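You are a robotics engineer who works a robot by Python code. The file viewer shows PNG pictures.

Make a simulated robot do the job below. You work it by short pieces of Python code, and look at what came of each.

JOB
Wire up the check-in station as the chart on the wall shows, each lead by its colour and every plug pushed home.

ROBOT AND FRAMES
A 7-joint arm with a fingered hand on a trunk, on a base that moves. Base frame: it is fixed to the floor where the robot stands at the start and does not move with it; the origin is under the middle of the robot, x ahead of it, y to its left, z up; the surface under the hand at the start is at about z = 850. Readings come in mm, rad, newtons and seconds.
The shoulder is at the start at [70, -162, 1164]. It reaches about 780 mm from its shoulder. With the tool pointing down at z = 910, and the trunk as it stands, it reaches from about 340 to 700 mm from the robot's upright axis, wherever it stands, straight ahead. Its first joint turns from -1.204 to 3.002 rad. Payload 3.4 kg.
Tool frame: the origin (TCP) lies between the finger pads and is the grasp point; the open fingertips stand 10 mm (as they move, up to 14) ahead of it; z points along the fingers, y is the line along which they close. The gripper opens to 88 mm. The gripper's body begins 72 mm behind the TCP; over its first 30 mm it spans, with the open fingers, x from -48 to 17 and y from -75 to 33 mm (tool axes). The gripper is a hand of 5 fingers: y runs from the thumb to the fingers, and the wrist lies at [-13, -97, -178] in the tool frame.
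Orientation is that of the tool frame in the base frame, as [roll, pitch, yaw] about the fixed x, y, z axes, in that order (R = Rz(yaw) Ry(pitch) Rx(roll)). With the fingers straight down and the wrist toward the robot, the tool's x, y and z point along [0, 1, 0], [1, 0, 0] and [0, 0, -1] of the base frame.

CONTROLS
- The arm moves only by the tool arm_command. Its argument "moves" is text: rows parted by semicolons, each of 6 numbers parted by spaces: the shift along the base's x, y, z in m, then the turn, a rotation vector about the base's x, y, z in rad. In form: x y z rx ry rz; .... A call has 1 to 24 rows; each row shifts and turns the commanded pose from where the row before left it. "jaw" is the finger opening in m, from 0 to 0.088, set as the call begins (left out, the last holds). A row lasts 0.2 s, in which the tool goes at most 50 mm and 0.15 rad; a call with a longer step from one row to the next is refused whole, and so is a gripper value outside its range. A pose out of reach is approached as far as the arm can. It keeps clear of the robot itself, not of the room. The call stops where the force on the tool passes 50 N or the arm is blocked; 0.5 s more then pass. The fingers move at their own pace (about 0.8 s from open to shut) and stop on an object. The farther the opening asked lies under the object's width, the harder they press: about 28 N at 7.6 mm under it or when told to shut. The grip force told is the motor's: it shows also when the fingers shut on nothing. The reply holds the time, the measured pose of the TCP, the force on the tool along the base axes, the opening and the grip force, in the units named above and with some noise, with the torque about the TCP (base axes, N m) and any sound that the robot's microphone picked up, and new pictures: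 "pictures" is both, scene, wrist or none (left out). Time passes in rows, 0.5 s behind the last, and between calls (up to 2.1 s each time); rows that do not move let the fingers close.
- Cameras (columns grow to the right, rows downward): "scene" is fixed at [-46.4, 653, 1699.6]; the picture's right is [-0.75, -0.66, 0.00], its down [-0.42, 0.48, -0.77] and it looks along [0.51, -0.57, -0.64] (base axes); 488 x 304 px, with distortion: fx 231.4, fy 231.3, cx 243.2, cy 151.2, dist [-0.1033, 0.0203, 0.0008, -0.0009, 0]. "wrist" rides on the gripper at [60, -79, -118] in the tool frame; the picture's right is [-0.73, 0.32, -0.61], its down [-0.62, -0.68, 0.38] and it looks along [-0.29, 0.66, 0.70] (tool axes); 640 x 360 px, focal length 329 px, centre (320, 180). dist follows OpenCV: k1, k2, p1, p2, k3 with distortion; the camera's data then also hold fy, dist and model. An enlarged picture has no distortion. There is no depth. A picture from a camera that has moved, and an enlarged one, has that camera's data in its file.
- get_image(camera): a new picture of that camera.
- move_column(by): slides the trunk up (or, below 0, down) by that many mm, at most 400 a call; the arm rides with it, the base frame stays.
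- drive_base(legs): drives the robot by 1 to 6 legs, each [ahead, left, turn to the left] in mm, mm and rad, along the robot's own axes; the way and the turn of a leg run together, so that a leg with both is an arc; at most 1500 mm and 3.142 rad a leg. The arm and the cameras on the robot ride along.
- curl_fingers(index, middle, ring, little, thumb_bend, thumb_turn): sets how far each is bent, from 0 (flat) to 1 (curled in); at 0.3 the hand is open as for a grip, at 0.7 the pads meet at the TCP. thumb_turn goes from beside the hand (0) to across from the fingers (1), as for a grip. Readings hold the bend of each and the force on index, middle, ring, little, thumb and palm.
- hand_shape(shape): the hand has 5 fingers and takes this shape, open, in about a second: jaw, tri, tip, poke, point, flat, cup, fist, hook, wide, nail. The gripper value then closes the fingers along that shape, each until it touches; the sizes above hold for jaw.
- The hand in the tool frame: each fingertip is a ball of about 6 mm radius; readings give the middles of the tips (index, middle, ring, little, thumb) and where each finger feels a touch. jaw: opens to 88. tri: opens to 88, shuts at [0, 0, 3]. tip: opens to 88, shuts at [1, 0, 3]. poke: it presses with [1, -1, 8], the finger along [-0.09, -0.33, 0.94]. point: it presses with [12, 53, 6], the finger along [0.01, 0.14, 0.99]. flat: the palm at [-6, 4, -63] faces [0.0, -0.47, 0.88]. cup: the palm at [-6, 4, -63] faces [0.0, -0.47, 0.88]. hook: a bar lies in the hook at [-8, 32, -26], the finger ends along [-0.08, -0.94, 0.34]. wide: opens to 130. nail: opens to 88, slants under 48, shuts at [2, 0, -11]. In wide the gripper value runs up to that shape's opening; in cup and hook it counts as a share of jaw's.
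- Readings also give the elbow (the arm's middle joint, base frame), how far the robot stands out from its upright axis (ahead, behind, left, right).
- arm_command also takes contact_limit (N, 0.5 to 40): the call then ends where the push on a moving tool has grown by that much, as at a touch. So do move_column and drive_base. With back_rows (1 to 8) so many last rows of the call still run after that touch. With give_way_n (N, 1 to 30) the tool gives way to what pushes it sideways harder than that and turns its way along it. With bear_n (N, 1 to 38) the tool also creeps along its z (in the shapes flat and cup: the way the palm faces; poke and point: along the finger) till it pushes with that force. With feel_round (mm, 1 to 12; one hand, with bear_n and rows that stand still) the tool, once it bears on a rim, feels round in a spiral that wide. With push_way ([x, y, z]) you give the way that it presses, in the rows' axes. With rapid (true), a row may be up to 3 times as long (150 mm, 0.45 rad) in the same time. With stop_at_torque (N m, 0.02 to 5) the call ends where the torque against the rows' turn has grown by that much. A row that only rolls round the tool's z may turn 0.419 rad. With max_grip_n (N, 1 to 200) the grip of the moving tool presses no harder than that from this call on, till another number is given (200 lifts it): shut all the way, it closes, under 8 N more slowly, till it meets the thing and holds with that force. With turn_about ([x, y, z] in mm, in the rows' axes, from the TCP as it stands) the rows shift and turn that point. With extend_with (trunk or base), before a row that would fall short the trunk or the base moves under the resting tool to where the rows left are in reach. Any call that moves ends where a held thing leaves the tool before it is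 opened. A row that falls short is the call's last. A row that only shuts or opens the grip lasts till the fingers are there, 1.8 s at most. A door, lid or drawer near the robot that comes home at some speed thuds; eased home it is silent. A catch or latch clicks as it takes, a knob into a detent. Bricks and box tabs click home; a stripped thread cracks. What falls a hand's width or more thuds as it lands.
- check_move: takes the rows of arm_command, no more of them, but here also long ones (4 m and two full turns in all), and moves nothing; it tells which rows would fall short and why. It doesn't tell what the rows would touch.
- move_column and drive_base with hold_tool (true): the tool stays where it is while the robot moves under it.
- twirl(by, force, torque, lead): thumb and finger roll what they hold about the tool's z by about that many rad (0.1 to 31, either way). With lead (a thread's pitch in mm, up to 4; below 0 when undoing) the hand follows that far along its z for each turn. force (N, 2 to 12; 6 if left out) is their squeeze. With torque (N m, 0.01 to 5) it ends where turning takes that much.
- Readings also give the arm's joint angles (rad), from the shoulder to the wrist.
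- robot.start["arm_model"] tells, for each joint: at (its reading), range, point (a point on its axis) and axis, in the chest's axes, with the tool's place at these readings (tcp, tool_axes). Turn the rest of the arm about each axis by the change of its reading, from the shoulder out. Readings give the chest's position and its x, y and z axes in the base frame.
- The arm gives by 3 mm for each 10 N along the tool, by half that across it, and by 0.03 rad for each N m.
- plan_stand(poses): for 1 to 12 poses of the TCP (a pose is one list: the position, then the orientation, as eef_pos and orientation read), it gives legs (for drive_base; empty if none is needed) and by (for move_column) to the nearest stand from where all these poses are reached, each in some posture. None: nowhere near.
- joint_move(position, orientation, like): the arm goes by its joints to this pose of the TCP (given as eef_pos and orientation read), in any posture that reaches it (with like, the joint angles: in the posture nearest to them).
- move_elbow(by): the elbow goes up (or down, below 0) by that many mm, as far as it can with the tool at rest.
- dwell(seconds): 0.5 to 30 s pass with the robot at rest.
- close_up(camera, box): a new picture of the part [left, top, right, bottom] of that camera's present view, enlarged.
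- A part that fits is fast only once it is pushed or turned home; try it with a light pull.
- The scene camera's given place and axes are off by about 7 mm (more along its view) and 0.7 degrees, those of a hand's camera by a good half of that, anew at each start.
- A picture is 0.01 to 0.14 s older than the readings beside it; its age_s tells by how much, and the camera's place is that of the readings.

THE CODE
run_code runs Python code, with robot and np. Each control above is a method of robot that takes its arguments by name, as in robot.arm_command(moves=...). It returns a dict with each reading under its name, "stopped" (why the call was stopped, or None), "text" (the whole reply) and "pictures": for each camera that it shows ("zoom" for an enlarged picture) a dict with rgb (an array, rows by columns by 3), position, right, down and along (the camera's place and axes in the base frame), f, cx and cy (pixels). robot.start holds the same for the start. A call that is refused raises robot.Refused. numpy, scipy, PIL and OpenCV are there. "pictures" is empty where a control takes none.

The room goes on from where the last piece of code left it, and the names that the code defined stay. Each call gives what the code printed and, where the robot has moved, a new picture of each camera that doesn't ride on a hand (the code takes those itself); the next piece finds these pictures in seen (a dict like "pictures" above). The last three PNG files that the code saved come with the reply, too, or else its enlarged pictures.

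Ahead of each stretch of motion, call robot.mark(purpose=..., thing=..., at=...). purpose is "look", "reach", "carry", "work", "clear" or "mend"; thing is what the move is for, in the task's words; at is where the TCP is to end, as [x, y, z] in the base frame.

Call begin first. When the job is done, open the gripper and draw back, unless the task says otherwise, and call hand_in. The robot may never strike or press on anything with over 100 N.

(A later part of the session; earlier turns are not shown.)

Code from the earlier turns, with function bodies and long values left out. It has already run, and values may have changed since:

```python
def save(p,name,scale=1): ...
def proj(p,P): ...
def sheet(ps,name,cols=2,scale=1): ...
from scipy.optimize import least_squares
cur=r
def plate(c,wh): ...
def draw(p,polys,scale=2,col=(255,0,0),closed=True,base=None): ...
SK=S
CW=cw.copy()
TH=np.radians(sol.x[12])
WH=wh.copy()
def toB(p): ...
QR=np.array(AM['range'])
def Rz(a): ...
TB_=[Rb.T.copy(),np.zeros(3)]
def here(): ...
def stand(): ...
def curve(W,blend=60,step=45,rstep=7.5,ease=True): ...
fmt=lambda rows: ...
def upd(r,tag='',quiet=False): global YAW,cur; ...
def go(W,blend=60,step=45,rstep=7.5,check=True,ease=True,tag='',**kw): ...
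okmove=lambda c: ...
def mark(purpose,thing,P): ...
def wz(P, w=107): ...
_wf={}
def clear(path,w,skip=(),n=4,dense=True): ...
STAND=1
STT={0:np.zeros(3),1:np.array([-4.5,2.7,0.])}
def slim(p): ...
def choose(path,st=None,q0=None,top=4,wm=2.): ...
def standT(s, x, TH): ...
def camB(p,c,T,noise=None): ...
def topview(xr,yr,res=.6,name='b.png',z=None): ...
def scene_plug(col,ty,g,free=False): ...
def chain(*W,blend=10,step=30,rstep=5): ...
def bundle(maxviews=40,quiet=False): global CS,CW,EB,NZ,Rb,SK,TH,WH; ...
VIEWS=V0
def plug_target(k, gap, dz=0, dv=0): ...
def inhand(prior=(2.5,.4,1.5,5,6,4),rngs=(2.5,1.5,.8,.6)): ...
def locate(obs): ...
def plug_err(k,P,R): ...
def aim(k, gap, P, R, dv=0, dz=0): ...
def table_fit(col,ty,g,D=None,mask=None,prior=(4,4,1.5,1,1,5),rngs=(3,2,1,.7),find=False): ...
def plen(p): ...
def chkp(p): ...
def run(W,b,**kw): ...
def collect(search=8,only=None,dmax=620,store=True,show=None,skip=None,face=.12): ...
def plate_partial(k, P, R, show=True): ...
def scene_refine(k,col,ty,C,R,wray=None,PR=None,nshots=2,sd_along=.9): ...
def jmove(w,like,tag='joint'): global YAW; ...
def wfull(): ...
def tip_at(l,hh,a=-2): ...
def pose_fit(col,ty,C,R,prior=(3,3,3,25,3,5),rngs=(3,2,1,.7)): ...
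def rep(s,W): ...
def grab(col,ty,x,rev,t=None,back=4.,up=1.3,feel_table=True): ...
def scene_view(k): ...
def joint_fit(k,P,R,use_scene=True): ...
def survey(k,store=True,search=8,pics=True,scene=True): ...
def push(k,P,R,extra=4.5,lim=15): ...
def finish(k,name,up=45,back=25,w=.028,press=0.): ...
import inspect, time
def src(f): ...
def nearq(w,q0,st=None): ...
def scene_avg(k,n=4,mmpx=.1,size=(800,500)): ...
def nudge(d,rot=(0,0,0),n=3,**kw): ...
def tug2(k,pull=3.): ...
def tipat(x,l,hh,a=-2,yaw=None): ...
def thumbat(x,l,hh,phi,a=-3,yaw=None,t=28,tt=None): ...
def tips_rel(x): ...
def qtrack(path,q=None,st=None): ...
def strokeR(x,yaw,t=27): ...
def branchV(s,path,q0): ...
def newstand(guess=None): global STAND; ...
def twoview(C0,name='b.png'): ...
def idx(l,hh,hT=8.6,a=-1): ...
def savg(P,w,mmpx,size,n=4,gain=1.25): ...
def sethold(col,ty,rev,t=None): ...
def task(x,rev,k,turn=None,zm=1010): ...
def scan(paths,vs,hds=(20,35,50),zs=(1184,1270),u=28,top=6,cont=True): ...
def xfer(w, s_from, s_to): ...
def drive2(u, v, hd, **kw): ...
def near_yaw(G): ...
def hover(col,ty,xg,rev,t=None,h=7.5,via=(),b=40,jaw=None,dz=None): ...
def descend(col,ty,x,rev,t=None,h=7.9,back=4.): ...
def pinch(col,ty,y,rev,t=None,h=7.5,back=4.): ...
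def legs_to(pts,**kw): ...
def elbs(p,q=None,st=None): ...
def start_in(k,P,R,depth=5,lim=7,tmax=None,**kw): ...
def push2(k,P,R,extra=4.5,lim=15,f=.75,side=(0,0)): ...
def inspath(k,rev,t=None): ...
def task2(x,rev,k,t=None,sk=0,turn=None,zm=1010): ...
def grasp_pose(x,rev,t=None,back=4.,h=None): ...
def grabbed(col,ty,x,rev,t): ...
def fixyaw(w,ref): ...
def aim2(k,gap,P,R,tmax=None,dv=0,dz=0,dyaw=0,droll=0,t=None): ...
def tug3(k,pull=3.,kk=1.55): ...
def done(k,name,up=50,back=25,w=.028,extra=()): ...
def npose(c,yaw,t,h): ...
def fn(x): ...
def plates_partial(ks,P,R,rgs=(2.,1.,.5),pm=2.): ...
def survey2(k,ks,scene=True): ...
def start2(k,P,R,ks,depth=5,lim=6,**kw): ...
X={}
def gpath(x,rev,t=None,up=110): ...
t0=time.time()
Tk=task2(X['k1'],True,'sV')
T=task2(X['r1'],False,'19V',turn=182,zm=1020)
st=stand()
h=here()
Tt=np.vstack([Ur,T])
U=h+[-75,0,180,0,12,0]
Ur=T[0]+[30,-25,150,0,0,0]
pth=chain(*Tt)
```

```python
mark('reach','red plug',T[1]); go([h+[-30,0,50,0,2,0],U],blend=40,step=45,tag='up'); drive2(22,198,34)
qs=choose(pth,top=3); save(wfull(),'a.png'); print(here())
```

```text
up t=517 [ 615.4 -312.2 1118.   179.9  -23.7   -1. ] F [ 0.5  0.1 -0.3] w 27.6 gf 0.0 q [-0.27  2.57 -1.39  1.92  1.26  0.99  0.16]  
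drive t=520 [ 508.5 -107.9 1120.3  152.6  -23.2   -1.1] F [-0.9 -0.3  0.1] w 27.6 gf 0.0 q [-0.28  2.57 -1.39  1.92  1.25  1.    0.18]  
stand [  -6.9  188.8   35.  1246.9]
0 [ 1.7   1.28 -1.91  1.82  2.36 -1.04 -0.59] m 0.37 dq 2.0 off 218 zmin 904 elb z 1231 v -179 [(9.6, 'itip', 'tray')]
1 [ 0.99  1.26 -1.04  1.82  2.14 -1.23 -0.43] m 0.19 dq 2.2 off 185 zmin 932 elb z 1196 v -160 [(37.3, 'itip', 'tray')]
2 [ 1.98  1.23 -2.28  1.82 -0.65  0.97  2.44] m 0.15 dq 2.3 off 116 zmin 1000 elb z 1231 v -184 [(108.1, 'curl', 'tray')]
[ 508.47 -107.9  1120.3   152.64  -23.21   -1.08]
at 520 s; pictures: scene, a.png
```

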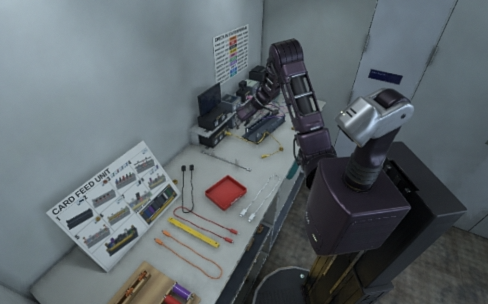

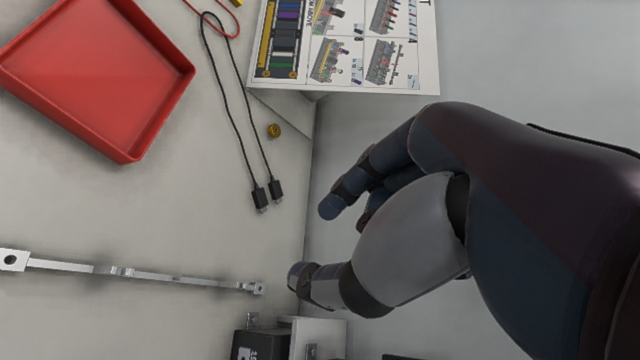

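```python
for c in ('k1','k2'):
    x,im=table_fit('black','V',X[c],find=True,prior=(8,8,.5,1,1,5)); print(c,x[:3]-X[c])
for q in qs[:1]: Q=qtrack(pth,q); print('   track m',np.min(np.minimum(Q-QR[:,0],QR[:,1]-Q),0).round(2),Q[-1].round(2))
try: jmove(Ur,qs[0])
except robot.Refused as e: print('refused',e)
```

```text
plug [773.78  32.46 -52.42] z -0.0 tilt [6.22 2.52] err 0.108 n 225
k1 [-7.64 -3.05  1.05]
plug [740.8    8.42 -53.69] z -0.4 tilt [1.69 0.31] err 0.028 n 224
k2 [-6.74 -2.45 -0.29]
   track m [1.05 0.58 0.   0.37 0.47 0.36 0.31] [ 1.11  1.05 -2.4   0.41  1.67 -0.53  2.26]
joint t=524 [ 428.5  241.9 1047.3  181.9   30.1   -0.3] F [-0.3 -0.  -0.3] w 27.6 gf 0.0 q [ 1.54  1.29 -1.73  1.84  2.3  -1.06 -0.55]
at 524 s; pictures: scene, 2447_zoom.png, 2449_zoom.png, 2451_zoom.png
```

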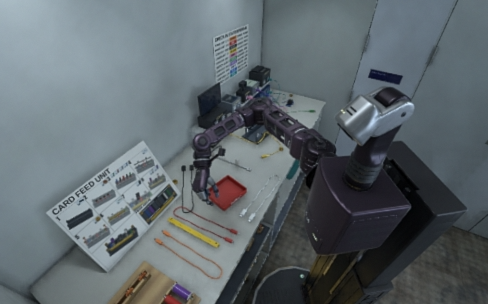

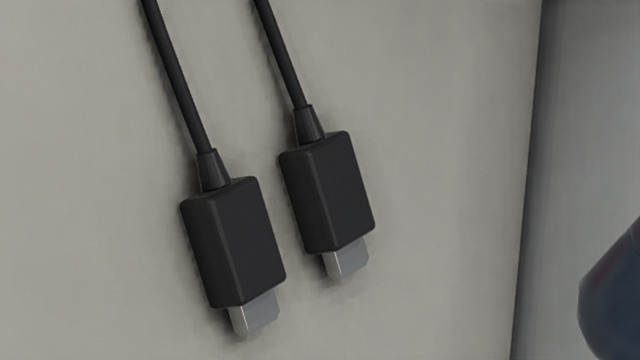

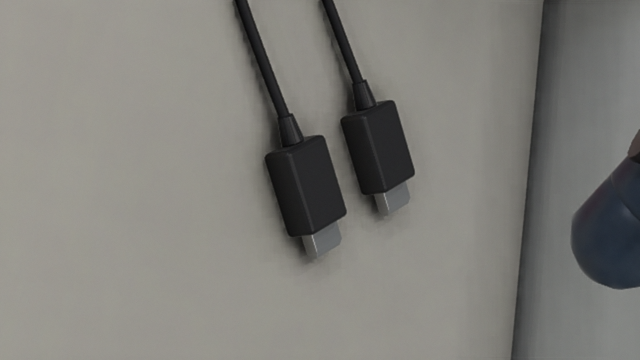

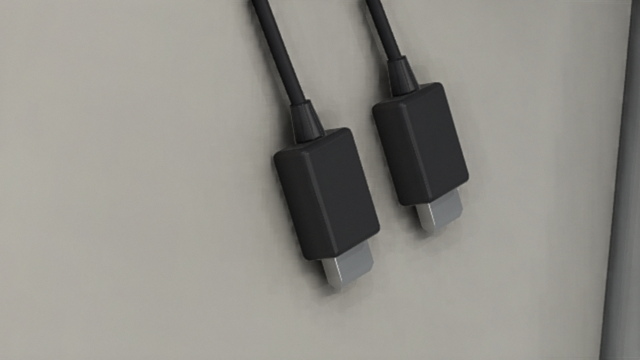

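```python
x,im=table_fit('red','P',X['r1'],find=True,prior=(8,8,.5,1,1,5)); print(x[:3]-X['r1'])
x=hover('red','P',x[:3],False,jaw=.023)
```

```text
plug [ 363.1   265.47 -178.05] z -0.6 tilt [0.42 0.56] err 0.015 n 196
[  -3.79   -0.13 -360.41]
every row is in reach [(30.9, 'itip', 'ybar'), (34.3, 'index', 'ybar')] [(8.6, 'curl', 'ybar'), (13.3, 'index', 'ybar')]
hover t=525 [394.  267.6 897.7 182.   30.1   0.3] F [-0.3 -0.4  0.3] w 21.2 gf 0.0 q [ 1.27  1.1  -1.89  1.74  2.3  -0.69 -0.78]  
plug [ 362.95  265.87 -178.14] z 0.0 tilt [0.3  0.69] err 0.013 n 169
moved by [-0.15  0.41 -0.1 ]
at 525 s; pictures: scene, b.png
```

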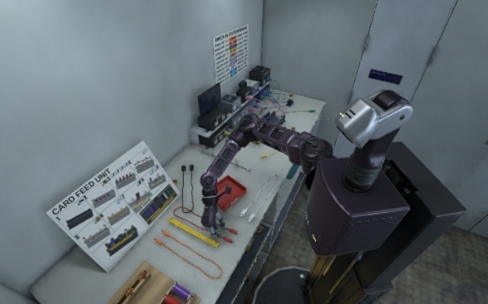

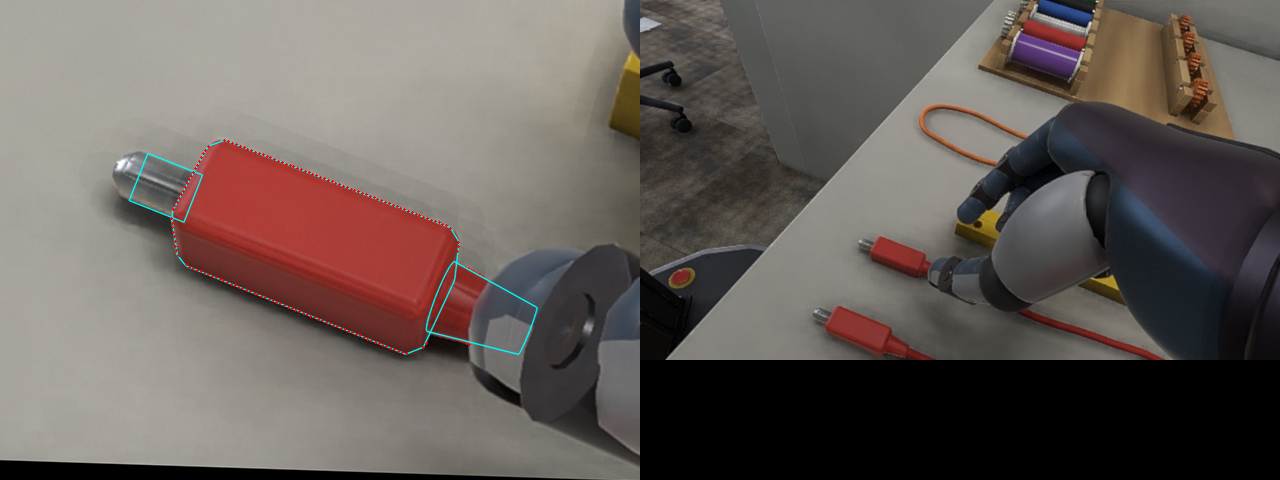

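```python
y,G=descend('red','P',x,False)
if abs(y[0]-x[0])<2.5 and abs(y[1]-x[1])<2.5: pinch('red','P',y,False,h=7.2)
```

```text
down t=527 [369.5 265.9 860.2 182.   29.7   0.1] F [-0.2  0.4  0. ] w 21.2 gf 0.1 q [ 1.17  1.07 -1.92  1.75  2.29 -0.57 -0.83]  
plug [ 364.48  265.39 -178.25] z -0.6 tilt [-0.03  0.71] err 0.021 n 107
index [ -3.  -17.3   6.5] thumb [-3.8 17.7  5.7]
grip t=528 [369.5 265.8 860.3 182.   29.7   0.1] F [0.6 0.2 0.5] w 7.8 gf 17.9 q [ 1.17  1.07 -1.92  1.75  2.29 -0.57 -0.83]  mean force: [0.29, 0.09, 0.18] | touch: [[0.9, 6.2, 3.4], -, -, -, [-0.2, -5.8, 2.4]]
in hand: ball [-3.41  0.32  1.64] rpy [1.37 0.6  2.67] scale -0.1 sd [0.13 0.35 0.58 2.28 0.75 0.51] err 0.020 n 117
in hand: ball [-3.38  0.03  1.18] rpy [1.48 0.51 2.71] scale -0.4 sd [0.12 0.35 0.55 2.28 0.72 0.51] err 0.014 n 118
[1.4, 8.6, 2.9] [-0.6, -8.8, 1.7]
at 528 s; pictures: scene, b.png
```

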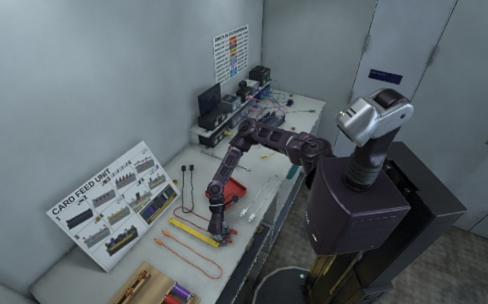

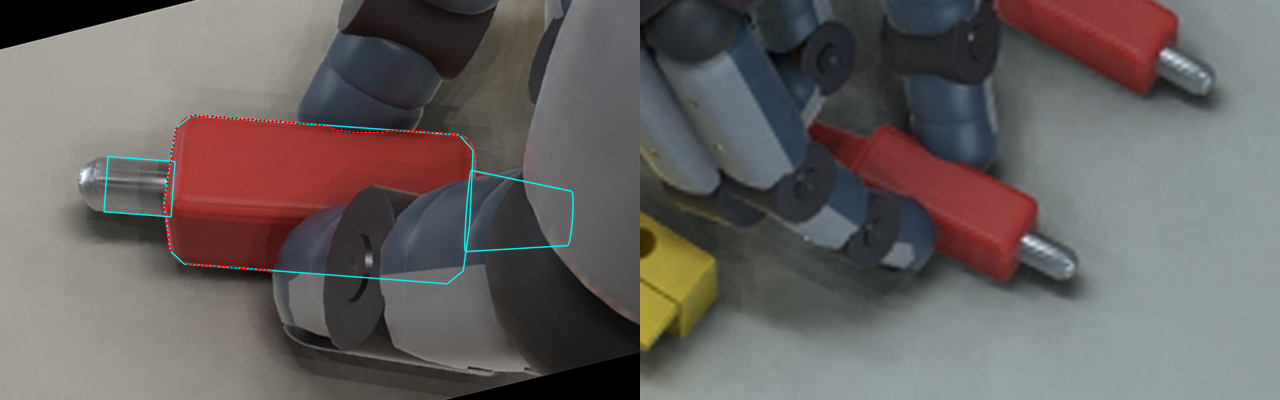

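```python
h=here(); Hv=fixyaw(plug_target('19V',24,34),0); tail=[fixyaw(plug_target('19V',4),0),fixyaw(plug_target('19V',-14),0)]
Wp=[h+[15,-5,100,-8,0,0],np.r_[510,170,1040,125,30,0],np.r_[600,10,1035,65,30,0]]; W2=[np.r_[645,-130,1000,20,30,0],Hv]
p=curve([h]+Wp,70,45,7.8); p2=curve([Wp[-1]]+W2,50,45,7.8); pp=np.vstack([p,p2[1:]]+tail); Q,E=elbs(pp)
print(len(pp),chkp(p),'|',chkp(pp)[:300],clear(pp[2:],12,n=2),Q[-1].round(2),np.min(np.minimum(Q-QR[:,0],QR[:,1]-Q),0).round(2))
if okmove(chkp(p)):
    mark('carry','red plug',tail[0]); run(Wp,70,tag='carry'); save(savg([600,130,870],250,.55,(1200,800),2),'a.png'); save(wfull(),'c.png')
```

```text
32 every row is in reach | every row is in reach [(6.8, 'ttip', 'pu'), (7.9, 'itip', 'pu')] [ 0.98  0.97 -2.21  0.21  1.68 -0.6   2.17] [1.2  0.67 0.16 0.18 0.55 0.37 0.28]
carry t=532 [ 599.4   10.2 1036.5   64.9   30.3    0. ] F [ 0.   0.5 -0.1] w 6.8 gf 17.5 q [ 1.54  1.88 -1.77  2.01  0.84 -0.75  1.7 ]  touch: [[1.1, 5.9, 3.4], -, -, -, [0.2, -6.4, 2.2]]
at 532 s; pictures: scene, a.png, c.png
```

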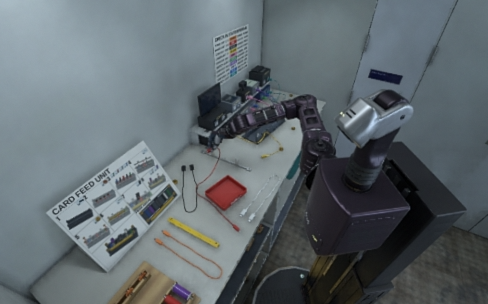

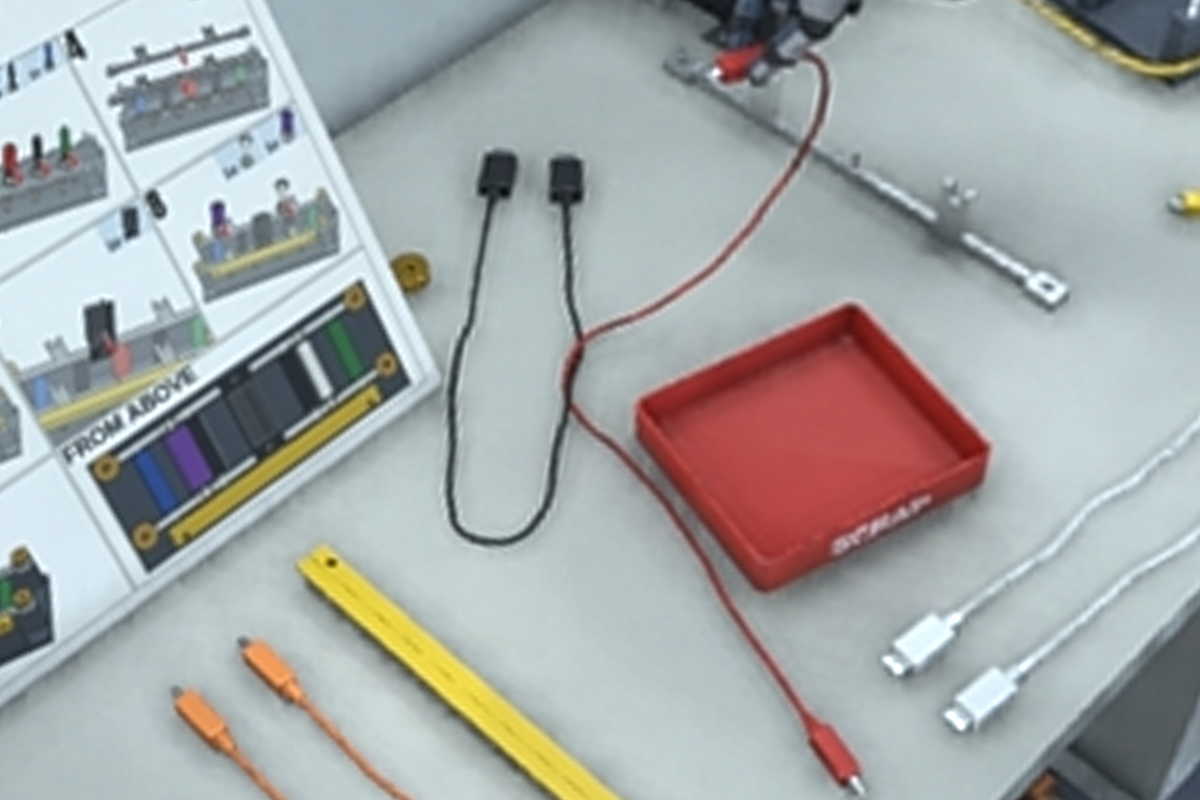

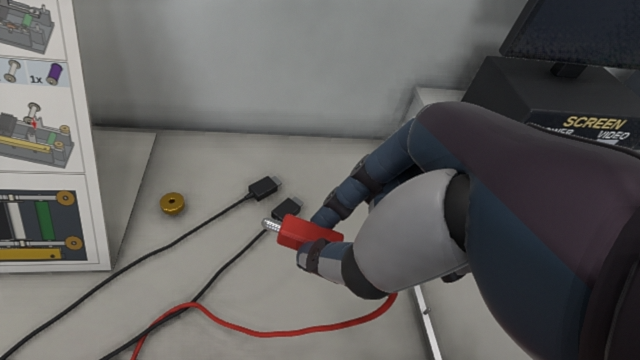

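```python
st=stand(); legs_to([(st[0]+22,st[1]-70)]); h=here()
W2=[np.r_[648,-150,1000,22,30,0],Hv+[-12,0,25,0,0,0]]; p=curve([h]+W2,50,40,7.8); pp=np.vstack([p,Hv]+tail); Q,E=elbs(pp)
print(chkp(pp)[:300],clear(p,12,n=2),Q[-1].round(2),np.min(np.minimum(Q-QR[:,0],QR[:,1]-Q),0).round(2))
if okmove(chkp(pp)):
    go(W2,blend=50,step=40,tag='carry'); save(savg([600,80,870],250,.55,(1200,800),2),'a.png'); inhand(); obs=collect(search=16)
    if obs: bundle(quiet=True); P,R=locate(VIEWS[-1]['obs'])
    save(wfull(),'c.png')
```

```text
drive t=534 [ 623.3  -60.4 1035.8   65.    30.3   -0. ] F [-0.1  1.5 -0.1] w 6.8 gf 17.6 q [ 1.54  1.88 -1.77  2.01  0.84 -0.75  1.7 ]  touch: [[1.2, 6.0, 3.2], -, -, -, [1.6, -6.3, 2.3]]
stand [  18.1  118.4   35.  1245.3]
every row is in reach [(58.0, 'ttip', 'pu'), (59.1, 'itip', 'pu')] [ 1.3   1.2  -2.19  1.    0.93 -0.91  2.83] [1.37 0.68 0.37 0.52 1.94 0.2  0.11]
carry t=537 [ 674.9 -209.5  937.9   -2.6   30.6   -1.6] F [-0.2 -0.4 -0.2] w 6.8 gf 18.2 q [ 1.43  1.5  -2.02  1.49  0.7  -1.23  2.82]  touch: [[0.7, 6.0, 2.8], -, -, -, [0.8, -6.4, 2.3]]
in hand: ball [-3.77 -0.07  1.42] rpy [ 1.34 -9.03  1.71] scale -0.1 sd [0.16 0.36 0.55 3.26 0.73 0.57] err 0.019 n 122
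plates []
at 540 s; pictures: scene, a.png, c.png
```

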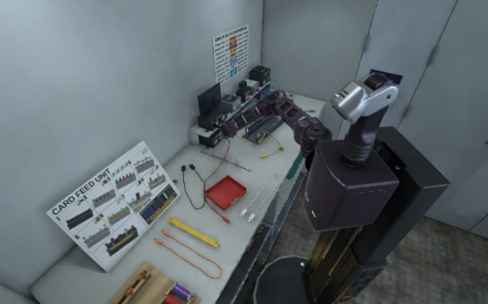

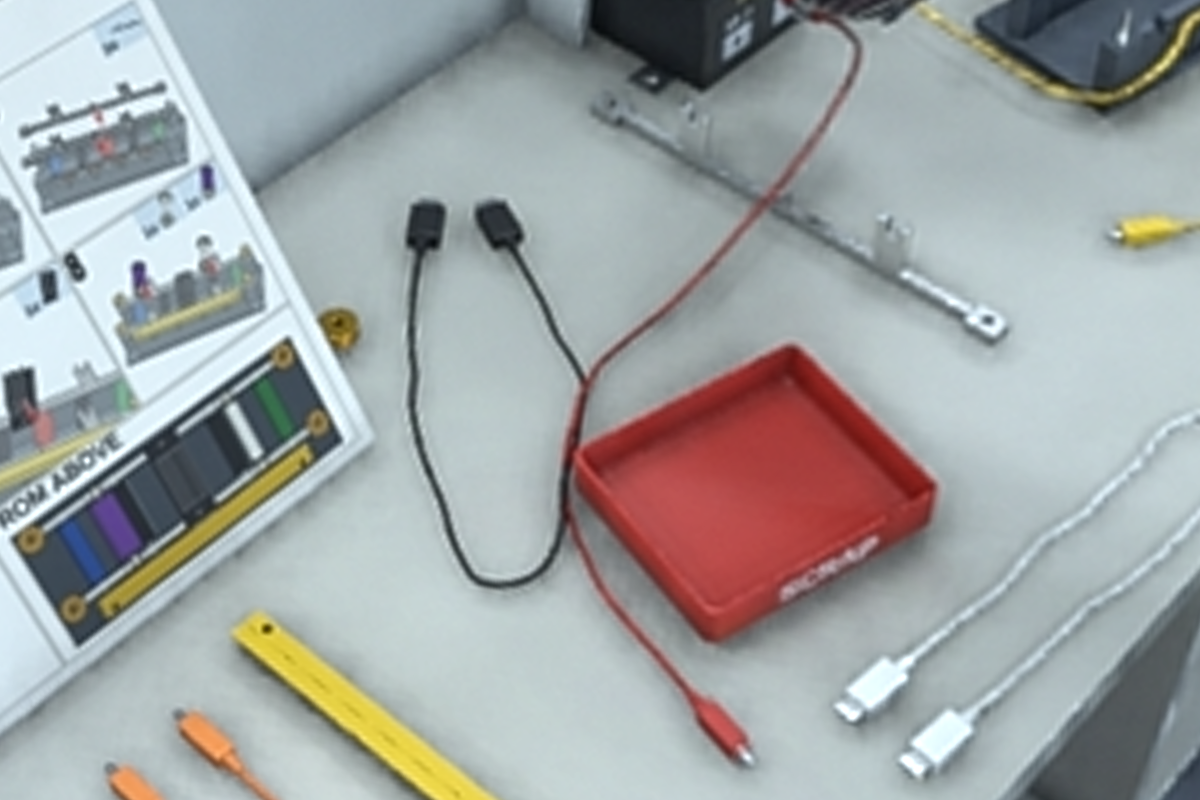

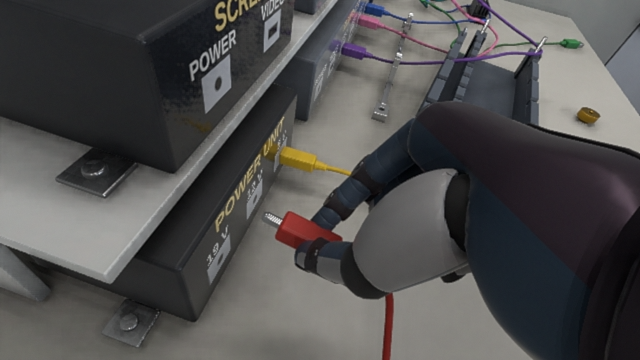

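```python
f=toB(wfull()); im=draw(f,[proj(f,plate(SK[k],WH)) for k in ('sP','sV','19V','12V','5V')],2); save(dict(rgb=im),'a.png')
```

```text
at 542 s; pictures: a.png
```

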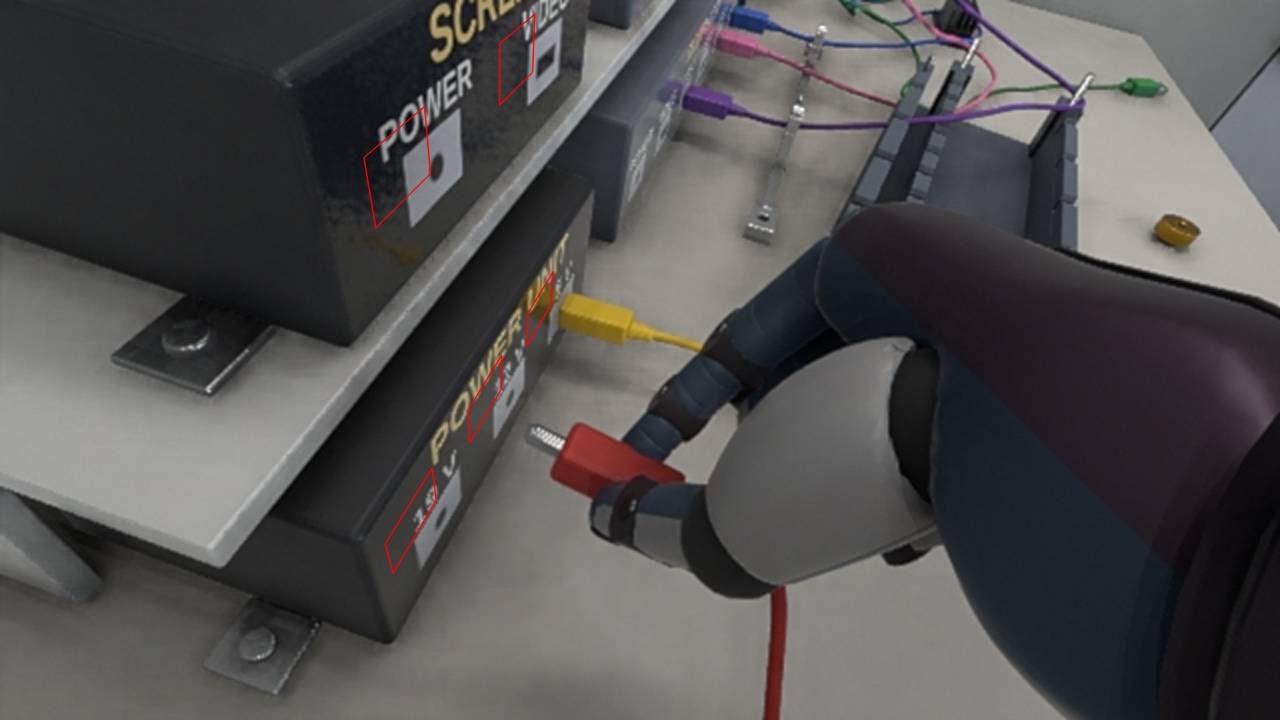

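```python
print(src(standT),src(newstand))
def setstand(d):
    STT[STAND]=np.array(d,float); TB_[0],TB_[1]=standT(STAND,STT[STAND],TH); _wf.clear()
def coarse(pts):
    p=slim(wfull()); x0=STT[STAND].copy()
    def f(d):
        c=camB(p,CW,standT(STAND,x0+[d[0],d[1],0],TH)); return np.concatenate([proj(c,SK[k])-np.array(uv) for k,uv in pts.items()])
    s=least_squares(f,[0,0]); print('coarse',s.x,np.abs(s.fun).max()); setstand(x0+[*s.x,0])
coarse({'sP':(218,84),'sV':(273,31),'19V':(220,258.5),'12V':(255,198.5)})
obs=collect(search=8); bundle(quiet=True); P,R=locate(VIEWS[-1]['obs']); inhand(); plug_err('19V',P,R); print(stand(),here())
```

```text
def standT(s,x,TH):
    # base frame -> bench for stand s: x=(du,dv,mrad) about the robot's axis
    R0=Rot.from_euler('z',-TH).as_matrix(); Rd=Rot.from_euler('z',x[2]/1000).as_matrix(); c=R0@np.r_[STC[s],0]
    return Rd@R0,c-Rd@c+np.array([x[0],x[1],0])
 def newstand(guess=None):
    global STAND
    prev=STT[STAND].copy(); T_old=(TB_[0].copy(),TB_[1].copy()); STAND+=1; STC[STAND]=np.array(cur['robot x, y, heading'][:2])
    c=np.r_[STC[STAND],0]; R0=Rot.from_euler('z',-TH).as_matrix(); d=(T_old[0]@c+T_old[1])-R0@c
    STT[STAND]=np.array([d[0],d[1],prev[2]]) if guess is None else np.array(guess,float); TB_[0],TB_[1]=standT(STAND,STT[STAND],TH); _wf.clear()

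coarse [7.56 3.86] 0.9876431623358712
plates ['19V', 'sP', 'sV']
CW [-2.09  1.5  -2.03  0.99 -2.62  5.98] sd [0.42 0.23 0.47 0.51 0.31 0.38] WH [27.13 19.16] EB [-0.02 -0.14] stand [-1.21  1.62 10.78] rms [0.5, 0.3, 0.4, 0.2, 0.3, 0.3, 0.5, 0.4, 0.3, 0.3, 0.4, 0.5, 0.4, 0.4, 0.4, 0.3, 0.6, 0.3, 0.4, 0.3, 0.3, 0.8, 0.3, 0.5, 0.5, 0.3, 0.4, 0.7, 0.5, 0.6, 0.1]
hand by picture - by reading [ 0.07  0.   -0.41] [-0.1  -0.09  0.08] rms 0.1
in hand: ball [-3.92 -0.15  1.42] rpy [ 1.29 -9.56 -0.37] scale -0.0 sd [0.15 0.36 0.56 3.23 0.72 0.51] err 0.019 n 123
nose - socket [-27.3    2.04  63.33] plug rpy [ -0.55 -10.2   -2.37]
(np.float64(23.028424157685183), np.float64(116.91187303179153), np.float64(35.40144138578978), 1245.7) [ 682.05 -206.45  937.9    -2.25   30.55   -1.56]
at 542 s; pictures: 2512_zoom.png, 2514_zoom.png, 2517_zoom.png
```

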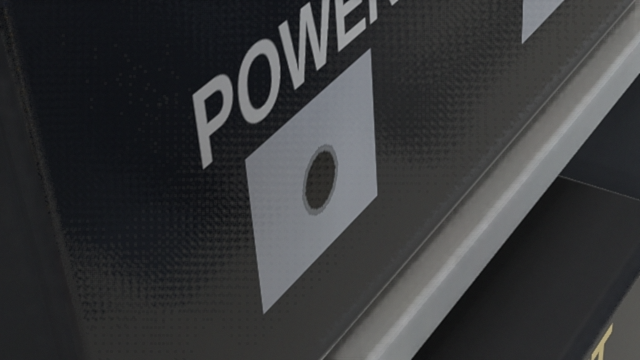

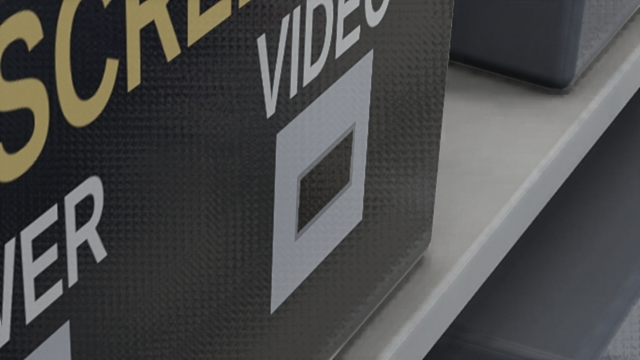

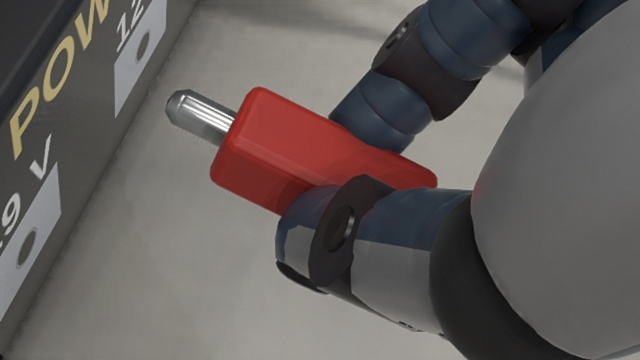

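```python
A=aim('19V',4.5,P,R); pp=np.array([here(),A+[-5,0,10,0,0,0],A,A+[18,0,0,0,0,0]]); print(A,clear(pp[:3],7,n=3),clear([A+[14,0,0,0,0,0]],7,n=4)); print(chkp(chain(*pp,step=20,rstep=5)),qtrack(chain(*pp,step=20,rstep=5))[-1].round(2),QR.T)
```

```text
[ 704.97 -209.73  879.86    0.38   20.34   -1.17] [(26.5, 'itip', 'pu'), (26.7, 'ttip', 'pu'), (27.2, 'index', 'pu')] [(12.5, 'itip', 'pu'), (12.7, 'ttip', 'pu'), (13.2, 'index', 'pu'), (14.0, 'thumb', 'pu')]
every row is in reach [ 1.27  1.2  -2.07  0.92  1.08 -0.95  2.48] [[-1.15 -0.4  -2.57  0.03 -2.86 -1.41 -3.  ]
 [ 2.97  2.57  2.57  2.51  2.86  1.41  3.  ]]
at 542 s; pictures: scene
```

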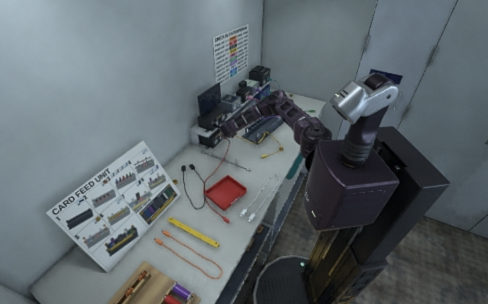

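```python
go([A+[-6,0,10,0,0,0],A],blend=10,step=18,tag='line up'); inhand(); P,R=survey('19V',search=5)
```

```text
line up t=544 [ 703.9 -210.   882.5    0.5   20.1   -0.8] F [-0.7  0.2  0. ] w 6.8 gf 18.2 q [ 1.36  1.28 -2.14  1.1   1.01 -1.01  2.58]  touch: [[0.9, 6.0, 3.5], -, -, -, [0.9, -5.9, 2.5]]
in hand: ball [-3.42 -0.05  1.78] rpy [ 2.4  -8.19 -0.71] scale 0.2 sd [0.14 0.36 0.56 3.25 0.73 0.53] err 0.015 n 123
in hand: ball [-3.44 -0.02  1.8 ] rpy [ 2.71 -7.99 -0.74] scale 0.1 sd [0.14 0.36 0.54 3.26 0.71 0.52] err 0.018 n 123
plates []
hand by picture - by reading [-1.21  0.42 -1.51] [-0.09 -0.14 -0.01] rms 0.0
partial plate [24, 24, 24, 24] [ 1.56 -0.5  -0.14 -0.12  0.66  0.91] sd [0.13 0.52 0.91]
nose - socket [-5.47 -0.57  0.27] plug rpy [ 1.69  1.8  -0.45]
joint: change [-0.01 -0.04 -0.06  0.24  0.34  0.08] scale 0.1 grow -0.05 dP [-0.05 -0.08  0.05] n 123 31
nose - socket [-5.54 -0.66  0.11] plug rpy [ 1.93  2.14 -0.36]
tips [1.4, 8.6, 2.9] [0.4, -9.1, 1.8]
at 546 s; pictures: scene, b.png
```

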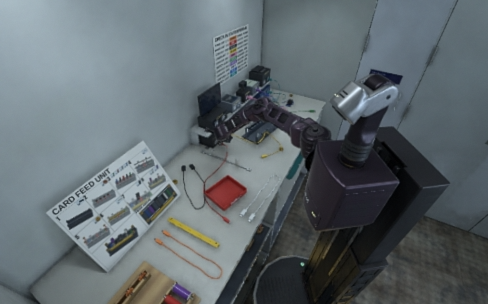

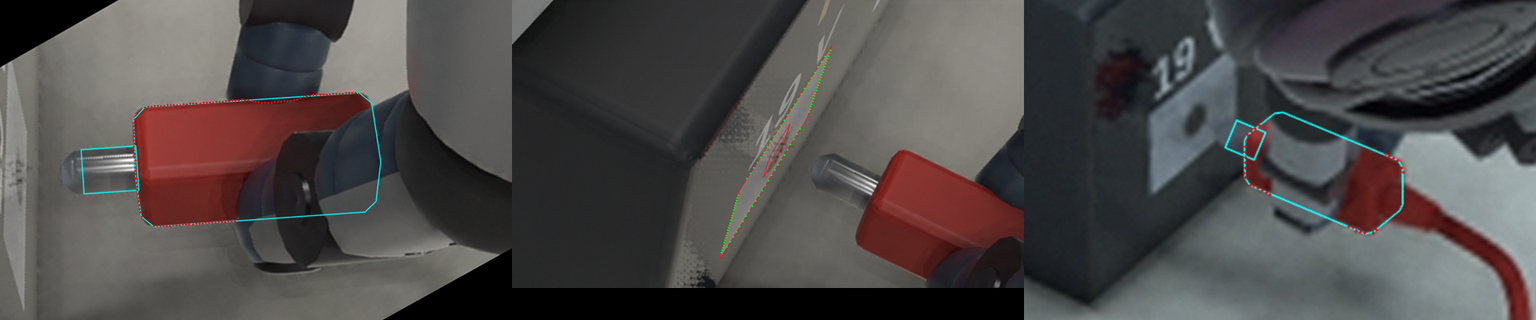

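```python
P,R=start_in('19V',P,R,depth=4.5,lim=6,droll=1.9)
```

```text
nose - socket [-5.54 -0.66  0.11] plug rpy [ 1.93  2.14 -0.36]
start t=547 [ 713.5 -211.5  879.3    0.3   22.3   -1. ] F [-3.6 -1.3  0.9] w 6.8 gf 18.0 q [ 1.33  1.25 -2.14  1.06  1.   -0.97  2.61]  touch: [[0.3, 5.9, 3.0], -, -, -, [-1.2, -4.6, 1.9]]
in hand: ball [-2.82 -0.06  1.21] rpy [ 0.88 -8.33  2.11] scale 0.3 sd [0.16 0.36 0.54 3.2  1.06 0.74] err 0.029 n 118
plates []
hand by picture - by reading [-1.41  1.51 -0.16] [-0.07 -0.05  0.16] rms 0.0
partial plate [16, 24, 14, 24] [ 1.02 -0.75  0.22 -0.06  0.25 -0.29] sd [0.12 0.64 1.09]
nose - socket [2.01 0.06 0.26] plug rpy [-0.09 -0.64  2.45]
joint: change [-0.04 -0.26 -0.43  0.28 -0.01 -0.02] scale 0.6 grow -0.04 dP [-0.09 -0.03 -0.03] n 120 31
nose - socket [ 1.9  -0.24 -0.2 ] plug rpy [ 0.19 -0.65  2.44]
tips [1.4, 8.6, 2.9] [-1.5, -9.1, 1.8]
at 547 s; pictures: scene, b.png
```

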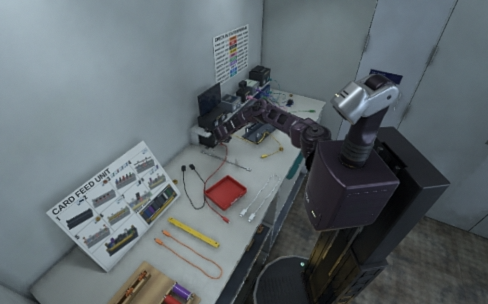

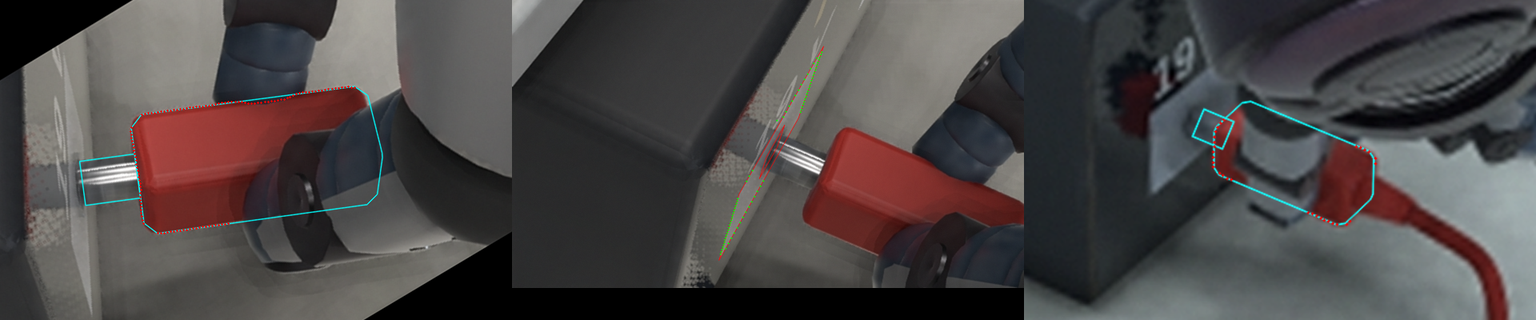

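```python
upd(robot.arm_command(moves=fmt(nudge([2,1.5,.2],n=2)+nudge([5,1.6,0],n=4)+nudge([5.5,.3,0],n=4)),contact_limit=13),'push')
sheet([wz(SK['19V']-[10,0,0],107),savg(SK['19V']-[18,0,0],25,.1,(640,360),3)],'a.png',2)
```

```text
push t=550 [ 720.5 -209.3  879.9    0.2   22.1   -1.3] F [-10.9  -1.1   2.1] w 6.9 gf 17.6 q [ 1.31  1.21 -2.13  0.98  1.04 -0.96  2.56]  touch: [[1.2, 5.7, 3.1], -, -, -, [-1.3, -5.7, 2.0]] | heard: snap
at 550 s; pictures: scene, a.png
```

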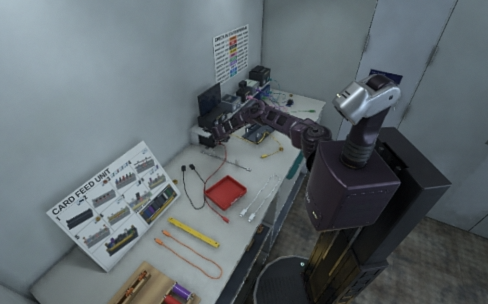

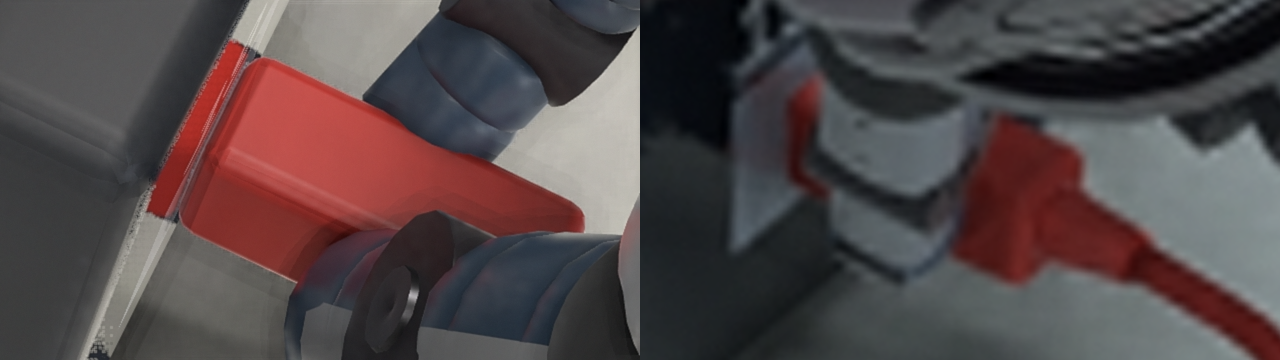

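```python
F=tug3('19V',pull=3.5)
```

```text
pull t=551 [ 718.5 -207.8  878.7    0.5   22.4   -1.2] F [ 1.1 -2.4  1.9] w 6.9 gf 18.2 q [ 1.32  1.24 -2.13  1.04  1.   -0.98  2.6 ]  touch: [[1.2, 6.4, 2.8], -, -, -, [1.0, -5.8, 2.4]]
pull t=551 [ 717.  -207.1  880.4    0.5   22.4   -1.2] F [ 2.3 -2.6  1.4] w 6.9 gf 17.4 q [ 1.32  1.24 -2.13  1.04  1.   -0.98  2.6 ]  touch: [[1.0, 6.0, 2.9], -, -, -, [2.0, -5.4, 2.4]]
pull 2.3 N
at 551 s; pictures: scene, a.png
```

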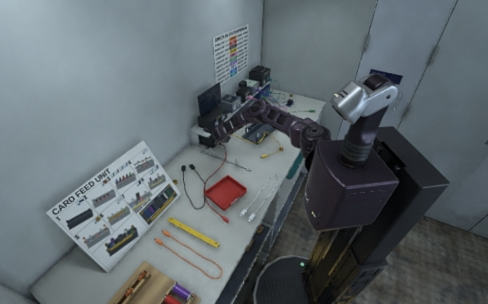

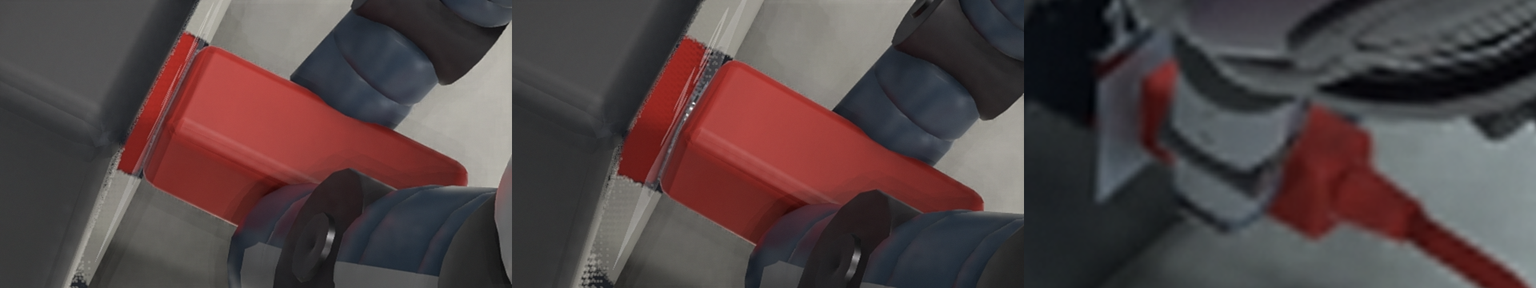

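```python
done('19V','red plug',up=60,back=28,w=.025)
topview((330,860),(-330,440),.6,'a.png');
for c,col,ty,g in [('r2','red','P',[420,210,175]),('k1','black','V',X['k1']),('k2','black','V',[735,12,-30])]:
    x,ims,e,n=scene_plug(col,ty,g); X[c]=np.array(x[:3]); print(c,X[c],'%.2f'%e,n)
```

```text
release t=553 [ 687.1 -208.3  940.7    0.4   22.4   -1.1] F [ 0.4  0.1 -1. ] w 26.3 gf 0.1 q [ 1.51  1.47 -2.05  1.39  0.85 -1.22  2.57]  
plates ['sP']
hand by picture - by reading [ 0.91 -0.09 -1.08] [0.14 0.06 0.07] rms 0.3
19V body front - plate [-0.69  0.37 -0.26] rpy [ 2.99 -0.48 -3.57] err 0.009 n 188
r2 [425.68 191.75 167.83] 0.05 46
k1 [781.51  35.45 -53.48] 0.06 58
k2 [748.57   5.68 -23.33] 0.04 60
at 553 s; pictures: scene, b.png, a.png
```

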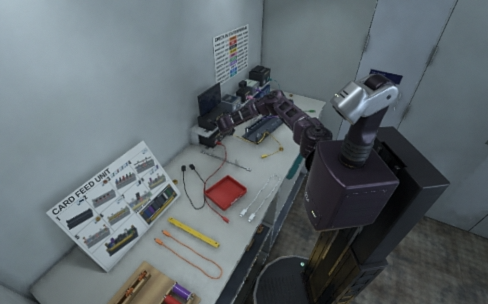

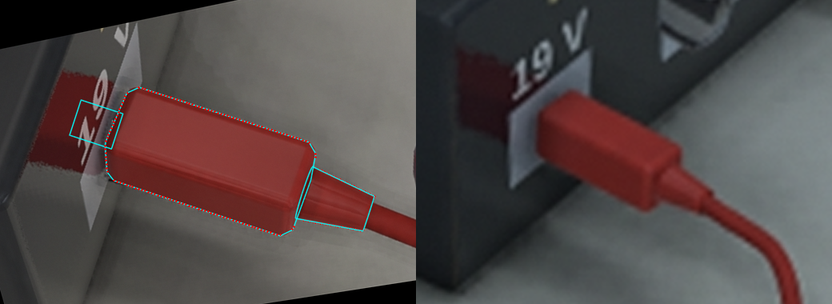

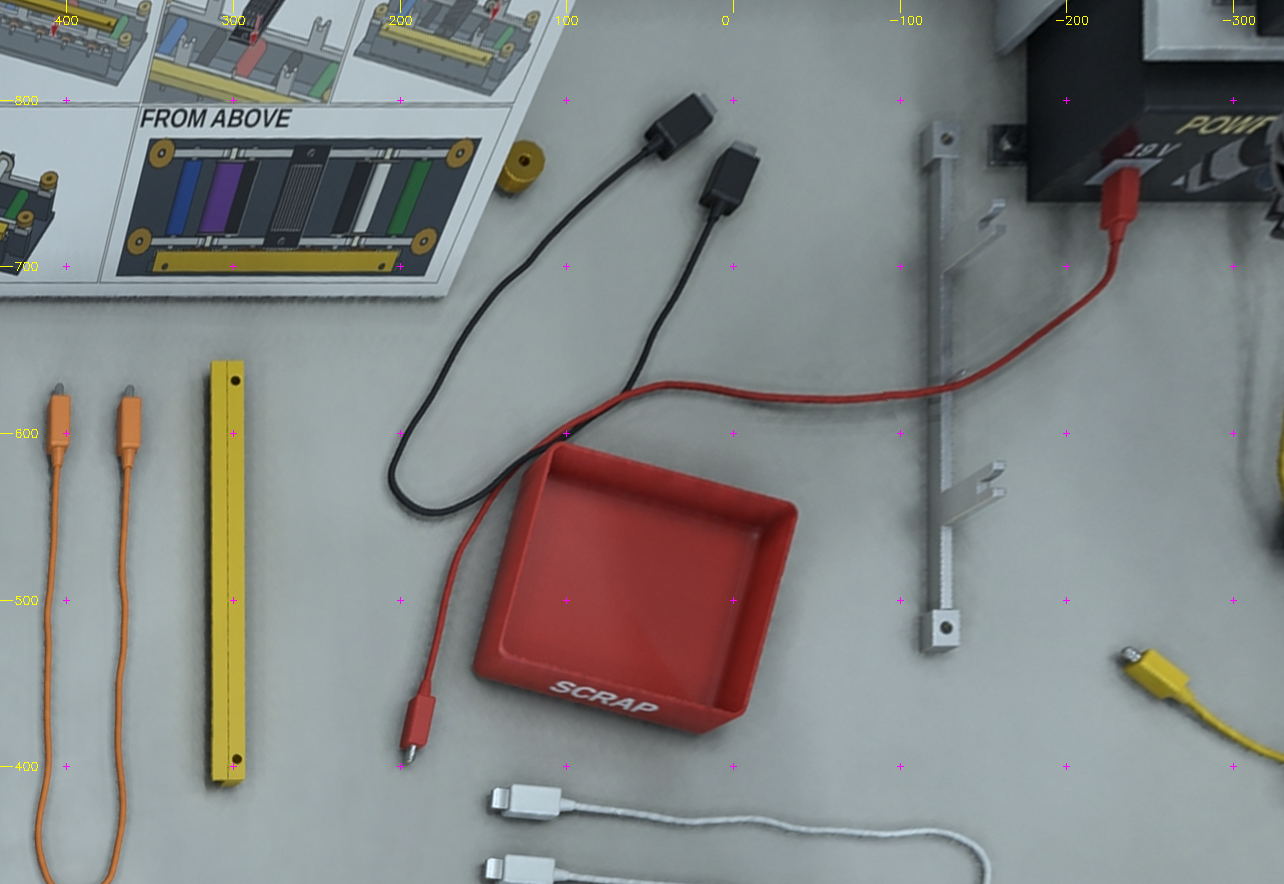

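```python
def margin(Q): return np.min(np.minimum(Q-QR[:,0],QR[:,1]-Q),0).round(2)
h=here(); st=stand(); Tk=task2(X['k1'],True,'sV'); Tk[3]=[660,-120,1040,155,-35,0]; Tk[4]=Tk[5]+[-25,15,30,0,0,0]; print(Tk.round(0))
U=np.r_[600,-130,1050,45,10,0]; p0=curve([h,h+[-35,10,50,8,-2,0],U],40,45,7.8); q0=qtrack(p0)[-1]; print(chkp(p0),q0.round(2))
for S1 in [(24,-100,45,1246),(24,-70,42,1246),(24,-120,50,1246),(24,-130,42,1246)]:
    w=xfer(U,st,S1); p1=curve([w,np.r_[700,-40,1020,105,-22,0],Tk[0]+[-12,0,50,0,0,0],Tk[0]],60,45,7.8); pth=np.vstack([p1,chain(*Tk)]); Q=qtrack(pth,q0,S1)
    print(S1,w.round(0),rep(S1,Tk),margin(Q),Q[len(p1)+1].round(1),Q[-1].round(1),clear(p1,30,n=1))
```

```text
[[ 778.   40.  903.  127.  -35.    0.]
 [ 778.   40.  861.  127.  -35.    0.]
 [ 778.   40.  971.  127.  -35.    0.]
 [ 660. -120. 1040.  155.  -35.    0.]
 [ 684. -308. 1041.  180.  -35.    0.]
 [ 709. -323. 1011.  180.  -35.   -0.]
 [ 721. -323.  975.  180.  -35.   -0.]
 [ 739. -323.  975.  180.  -35.   -0.]]
every row is in reach [ 1.68  1.87 -1.73  2.04  0.86 -1.4   1.7 ]
(24, -100, 45, 1246) [ 634. -247. 1051.   55.   10.    0.] (0.41, [1.4, 0.7, -2.1, 0.9, 0.8, -0.7, 0.8]) [0.84 0.59 0.   0.48 0.1  0.   0.67] [ 1.2  0.6 -1.9  0.7  0.7 -0.7  0.7] [ 2.1  1.7 -2.6  0.9  2.8 -0.9 -2.3] [(63.6, 'curl', 'back')]
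(24, -70, 42, 1246) [ 626. -249. 1051.   52.   10.    0.] (0.45, [1.4, 0.7, -2.1, 0.9, 0.8, -0.7, 0.8]) [0.91 0.64 0.   0.48 0.   0.01 0.61] [ 1.3  0.6 -1.9  0.8  0.7 -0.7  0.8] [ 2.1  1.6 -2.6  0.8  2.9 -0.9 -2.4] [(63.6, 'curl', 'back')]
(24, -120, 50, 1246) [ 645. -214. 1051.   60.   10.    0.] (0.46, [1.4, 0.8, -2.0, 0.9, 0.8, -0.8, 0.8]) [0.83 0.5  0.23 0.48 0.44 0.   0.83] [ 1.2  0.7 -1.9  0.7  0.7 -0.7  0.8] [ 2.1  1.9 -2.3  0.9  2.4 -0.9 -2.2] [(63.6, 'curl', 'back')]
(24, -130, 42, 1246) [ 626. -309. 1051.   52.   10.    0.] (0.2, [1.4, 0.4, -2.4, 0.6, 1.2, -0.6, 0.7]) [0.43 0.6  0.   0.2  0.03 0.   0.7 ] [ 1.2  0.3 -2.1  0.2  1.2 -0.6  0.5] [ 2.   1.6 -2.6  1.   2.8 -0.7 -2.3] [(63.6, 'curl', 'back')]
at 553 s; pictures: scene
```

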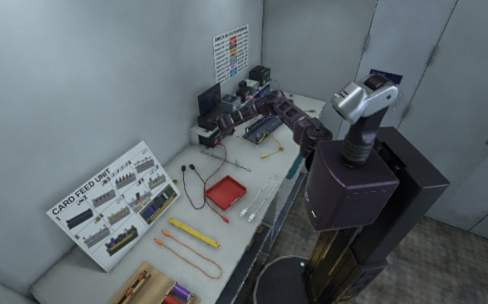

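```python
def drive3(u,v,hd,**kw):
    # the earlier arc landed short by about 0.12 rad of sideways error per rad of turn; aim accordingly
    st=stand(); dh=hd-st[2]; d=Rz(st[2]+dh*.5).T@np.array([u-st[0],v-st[1],0]); a=np.radians(dh); k=1 if abs(a)<1e-3 else (a/2)/np.sin(a/2)
    x0=np.array(cur['robot x, y, heading']); r=upd(robot.drive_base(legs=[[float(d[0]*k),float(d[1]*k),float(a)]],**kw),'drive'); newstand(); print('stand',np.round(stand(),1),'aim',(u,v,hd)); return r
mark('reach','black plug',Tk[1]); go([h+[-35,10,50,8,-2,0],U],blend=40,step=45,tag='up'); drive3(16,-110,50)
h=here(); Wv=[np.r_[700,-40,1020,105,-22,0],Tk[0]+[-12,0,50,0,0,0]]; p1=curve([h]+Wv+[Tk[0]],60,45,7.8); print(chkp(np.vstack([p1,Tk[1]])),clear(p1,32,n=2)); print(margin(qtrack(np.vstack([p1,chain(*Tk)]))),rep(stand(),Tk))
obs=collect(search=16); save(wfull(),'a.png')
```

```text
up t=556 [ 601.2 -128.2 1050.7   45.2    9.9   -0.1] F [-0.3 -0.1 -0.2] w 26.3 gf 0.0 q [ 1.57  1.85 -1.65  2.05  0.87 -1.39  1.74]  
drive t=557 [ 635.7 -206.2 1051.1   60.2   10.2    0. ] F [ 0.4 -0.9 -0.7] w 26.3 gf 0.0 q [ 1.57  1.85 -1.65  2.05  0.87 -1.4   1.74]  
stand [  11.  -116.8   50.2 1247.4] aim (16, -110, 50)
every row is in reach [(63.6, 'curl', 'back'), (68.1, 'palm', 'poster')]
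[0.78 0.54 0.06 0.49 0.24 0.03 0.72] (0.51, [1.3, 0.7, -2.0, 0.8, 0.8, -0.7, 0.7])
plates ['12V', 'sP']
at 557 s; pictures: scene, a.png
```

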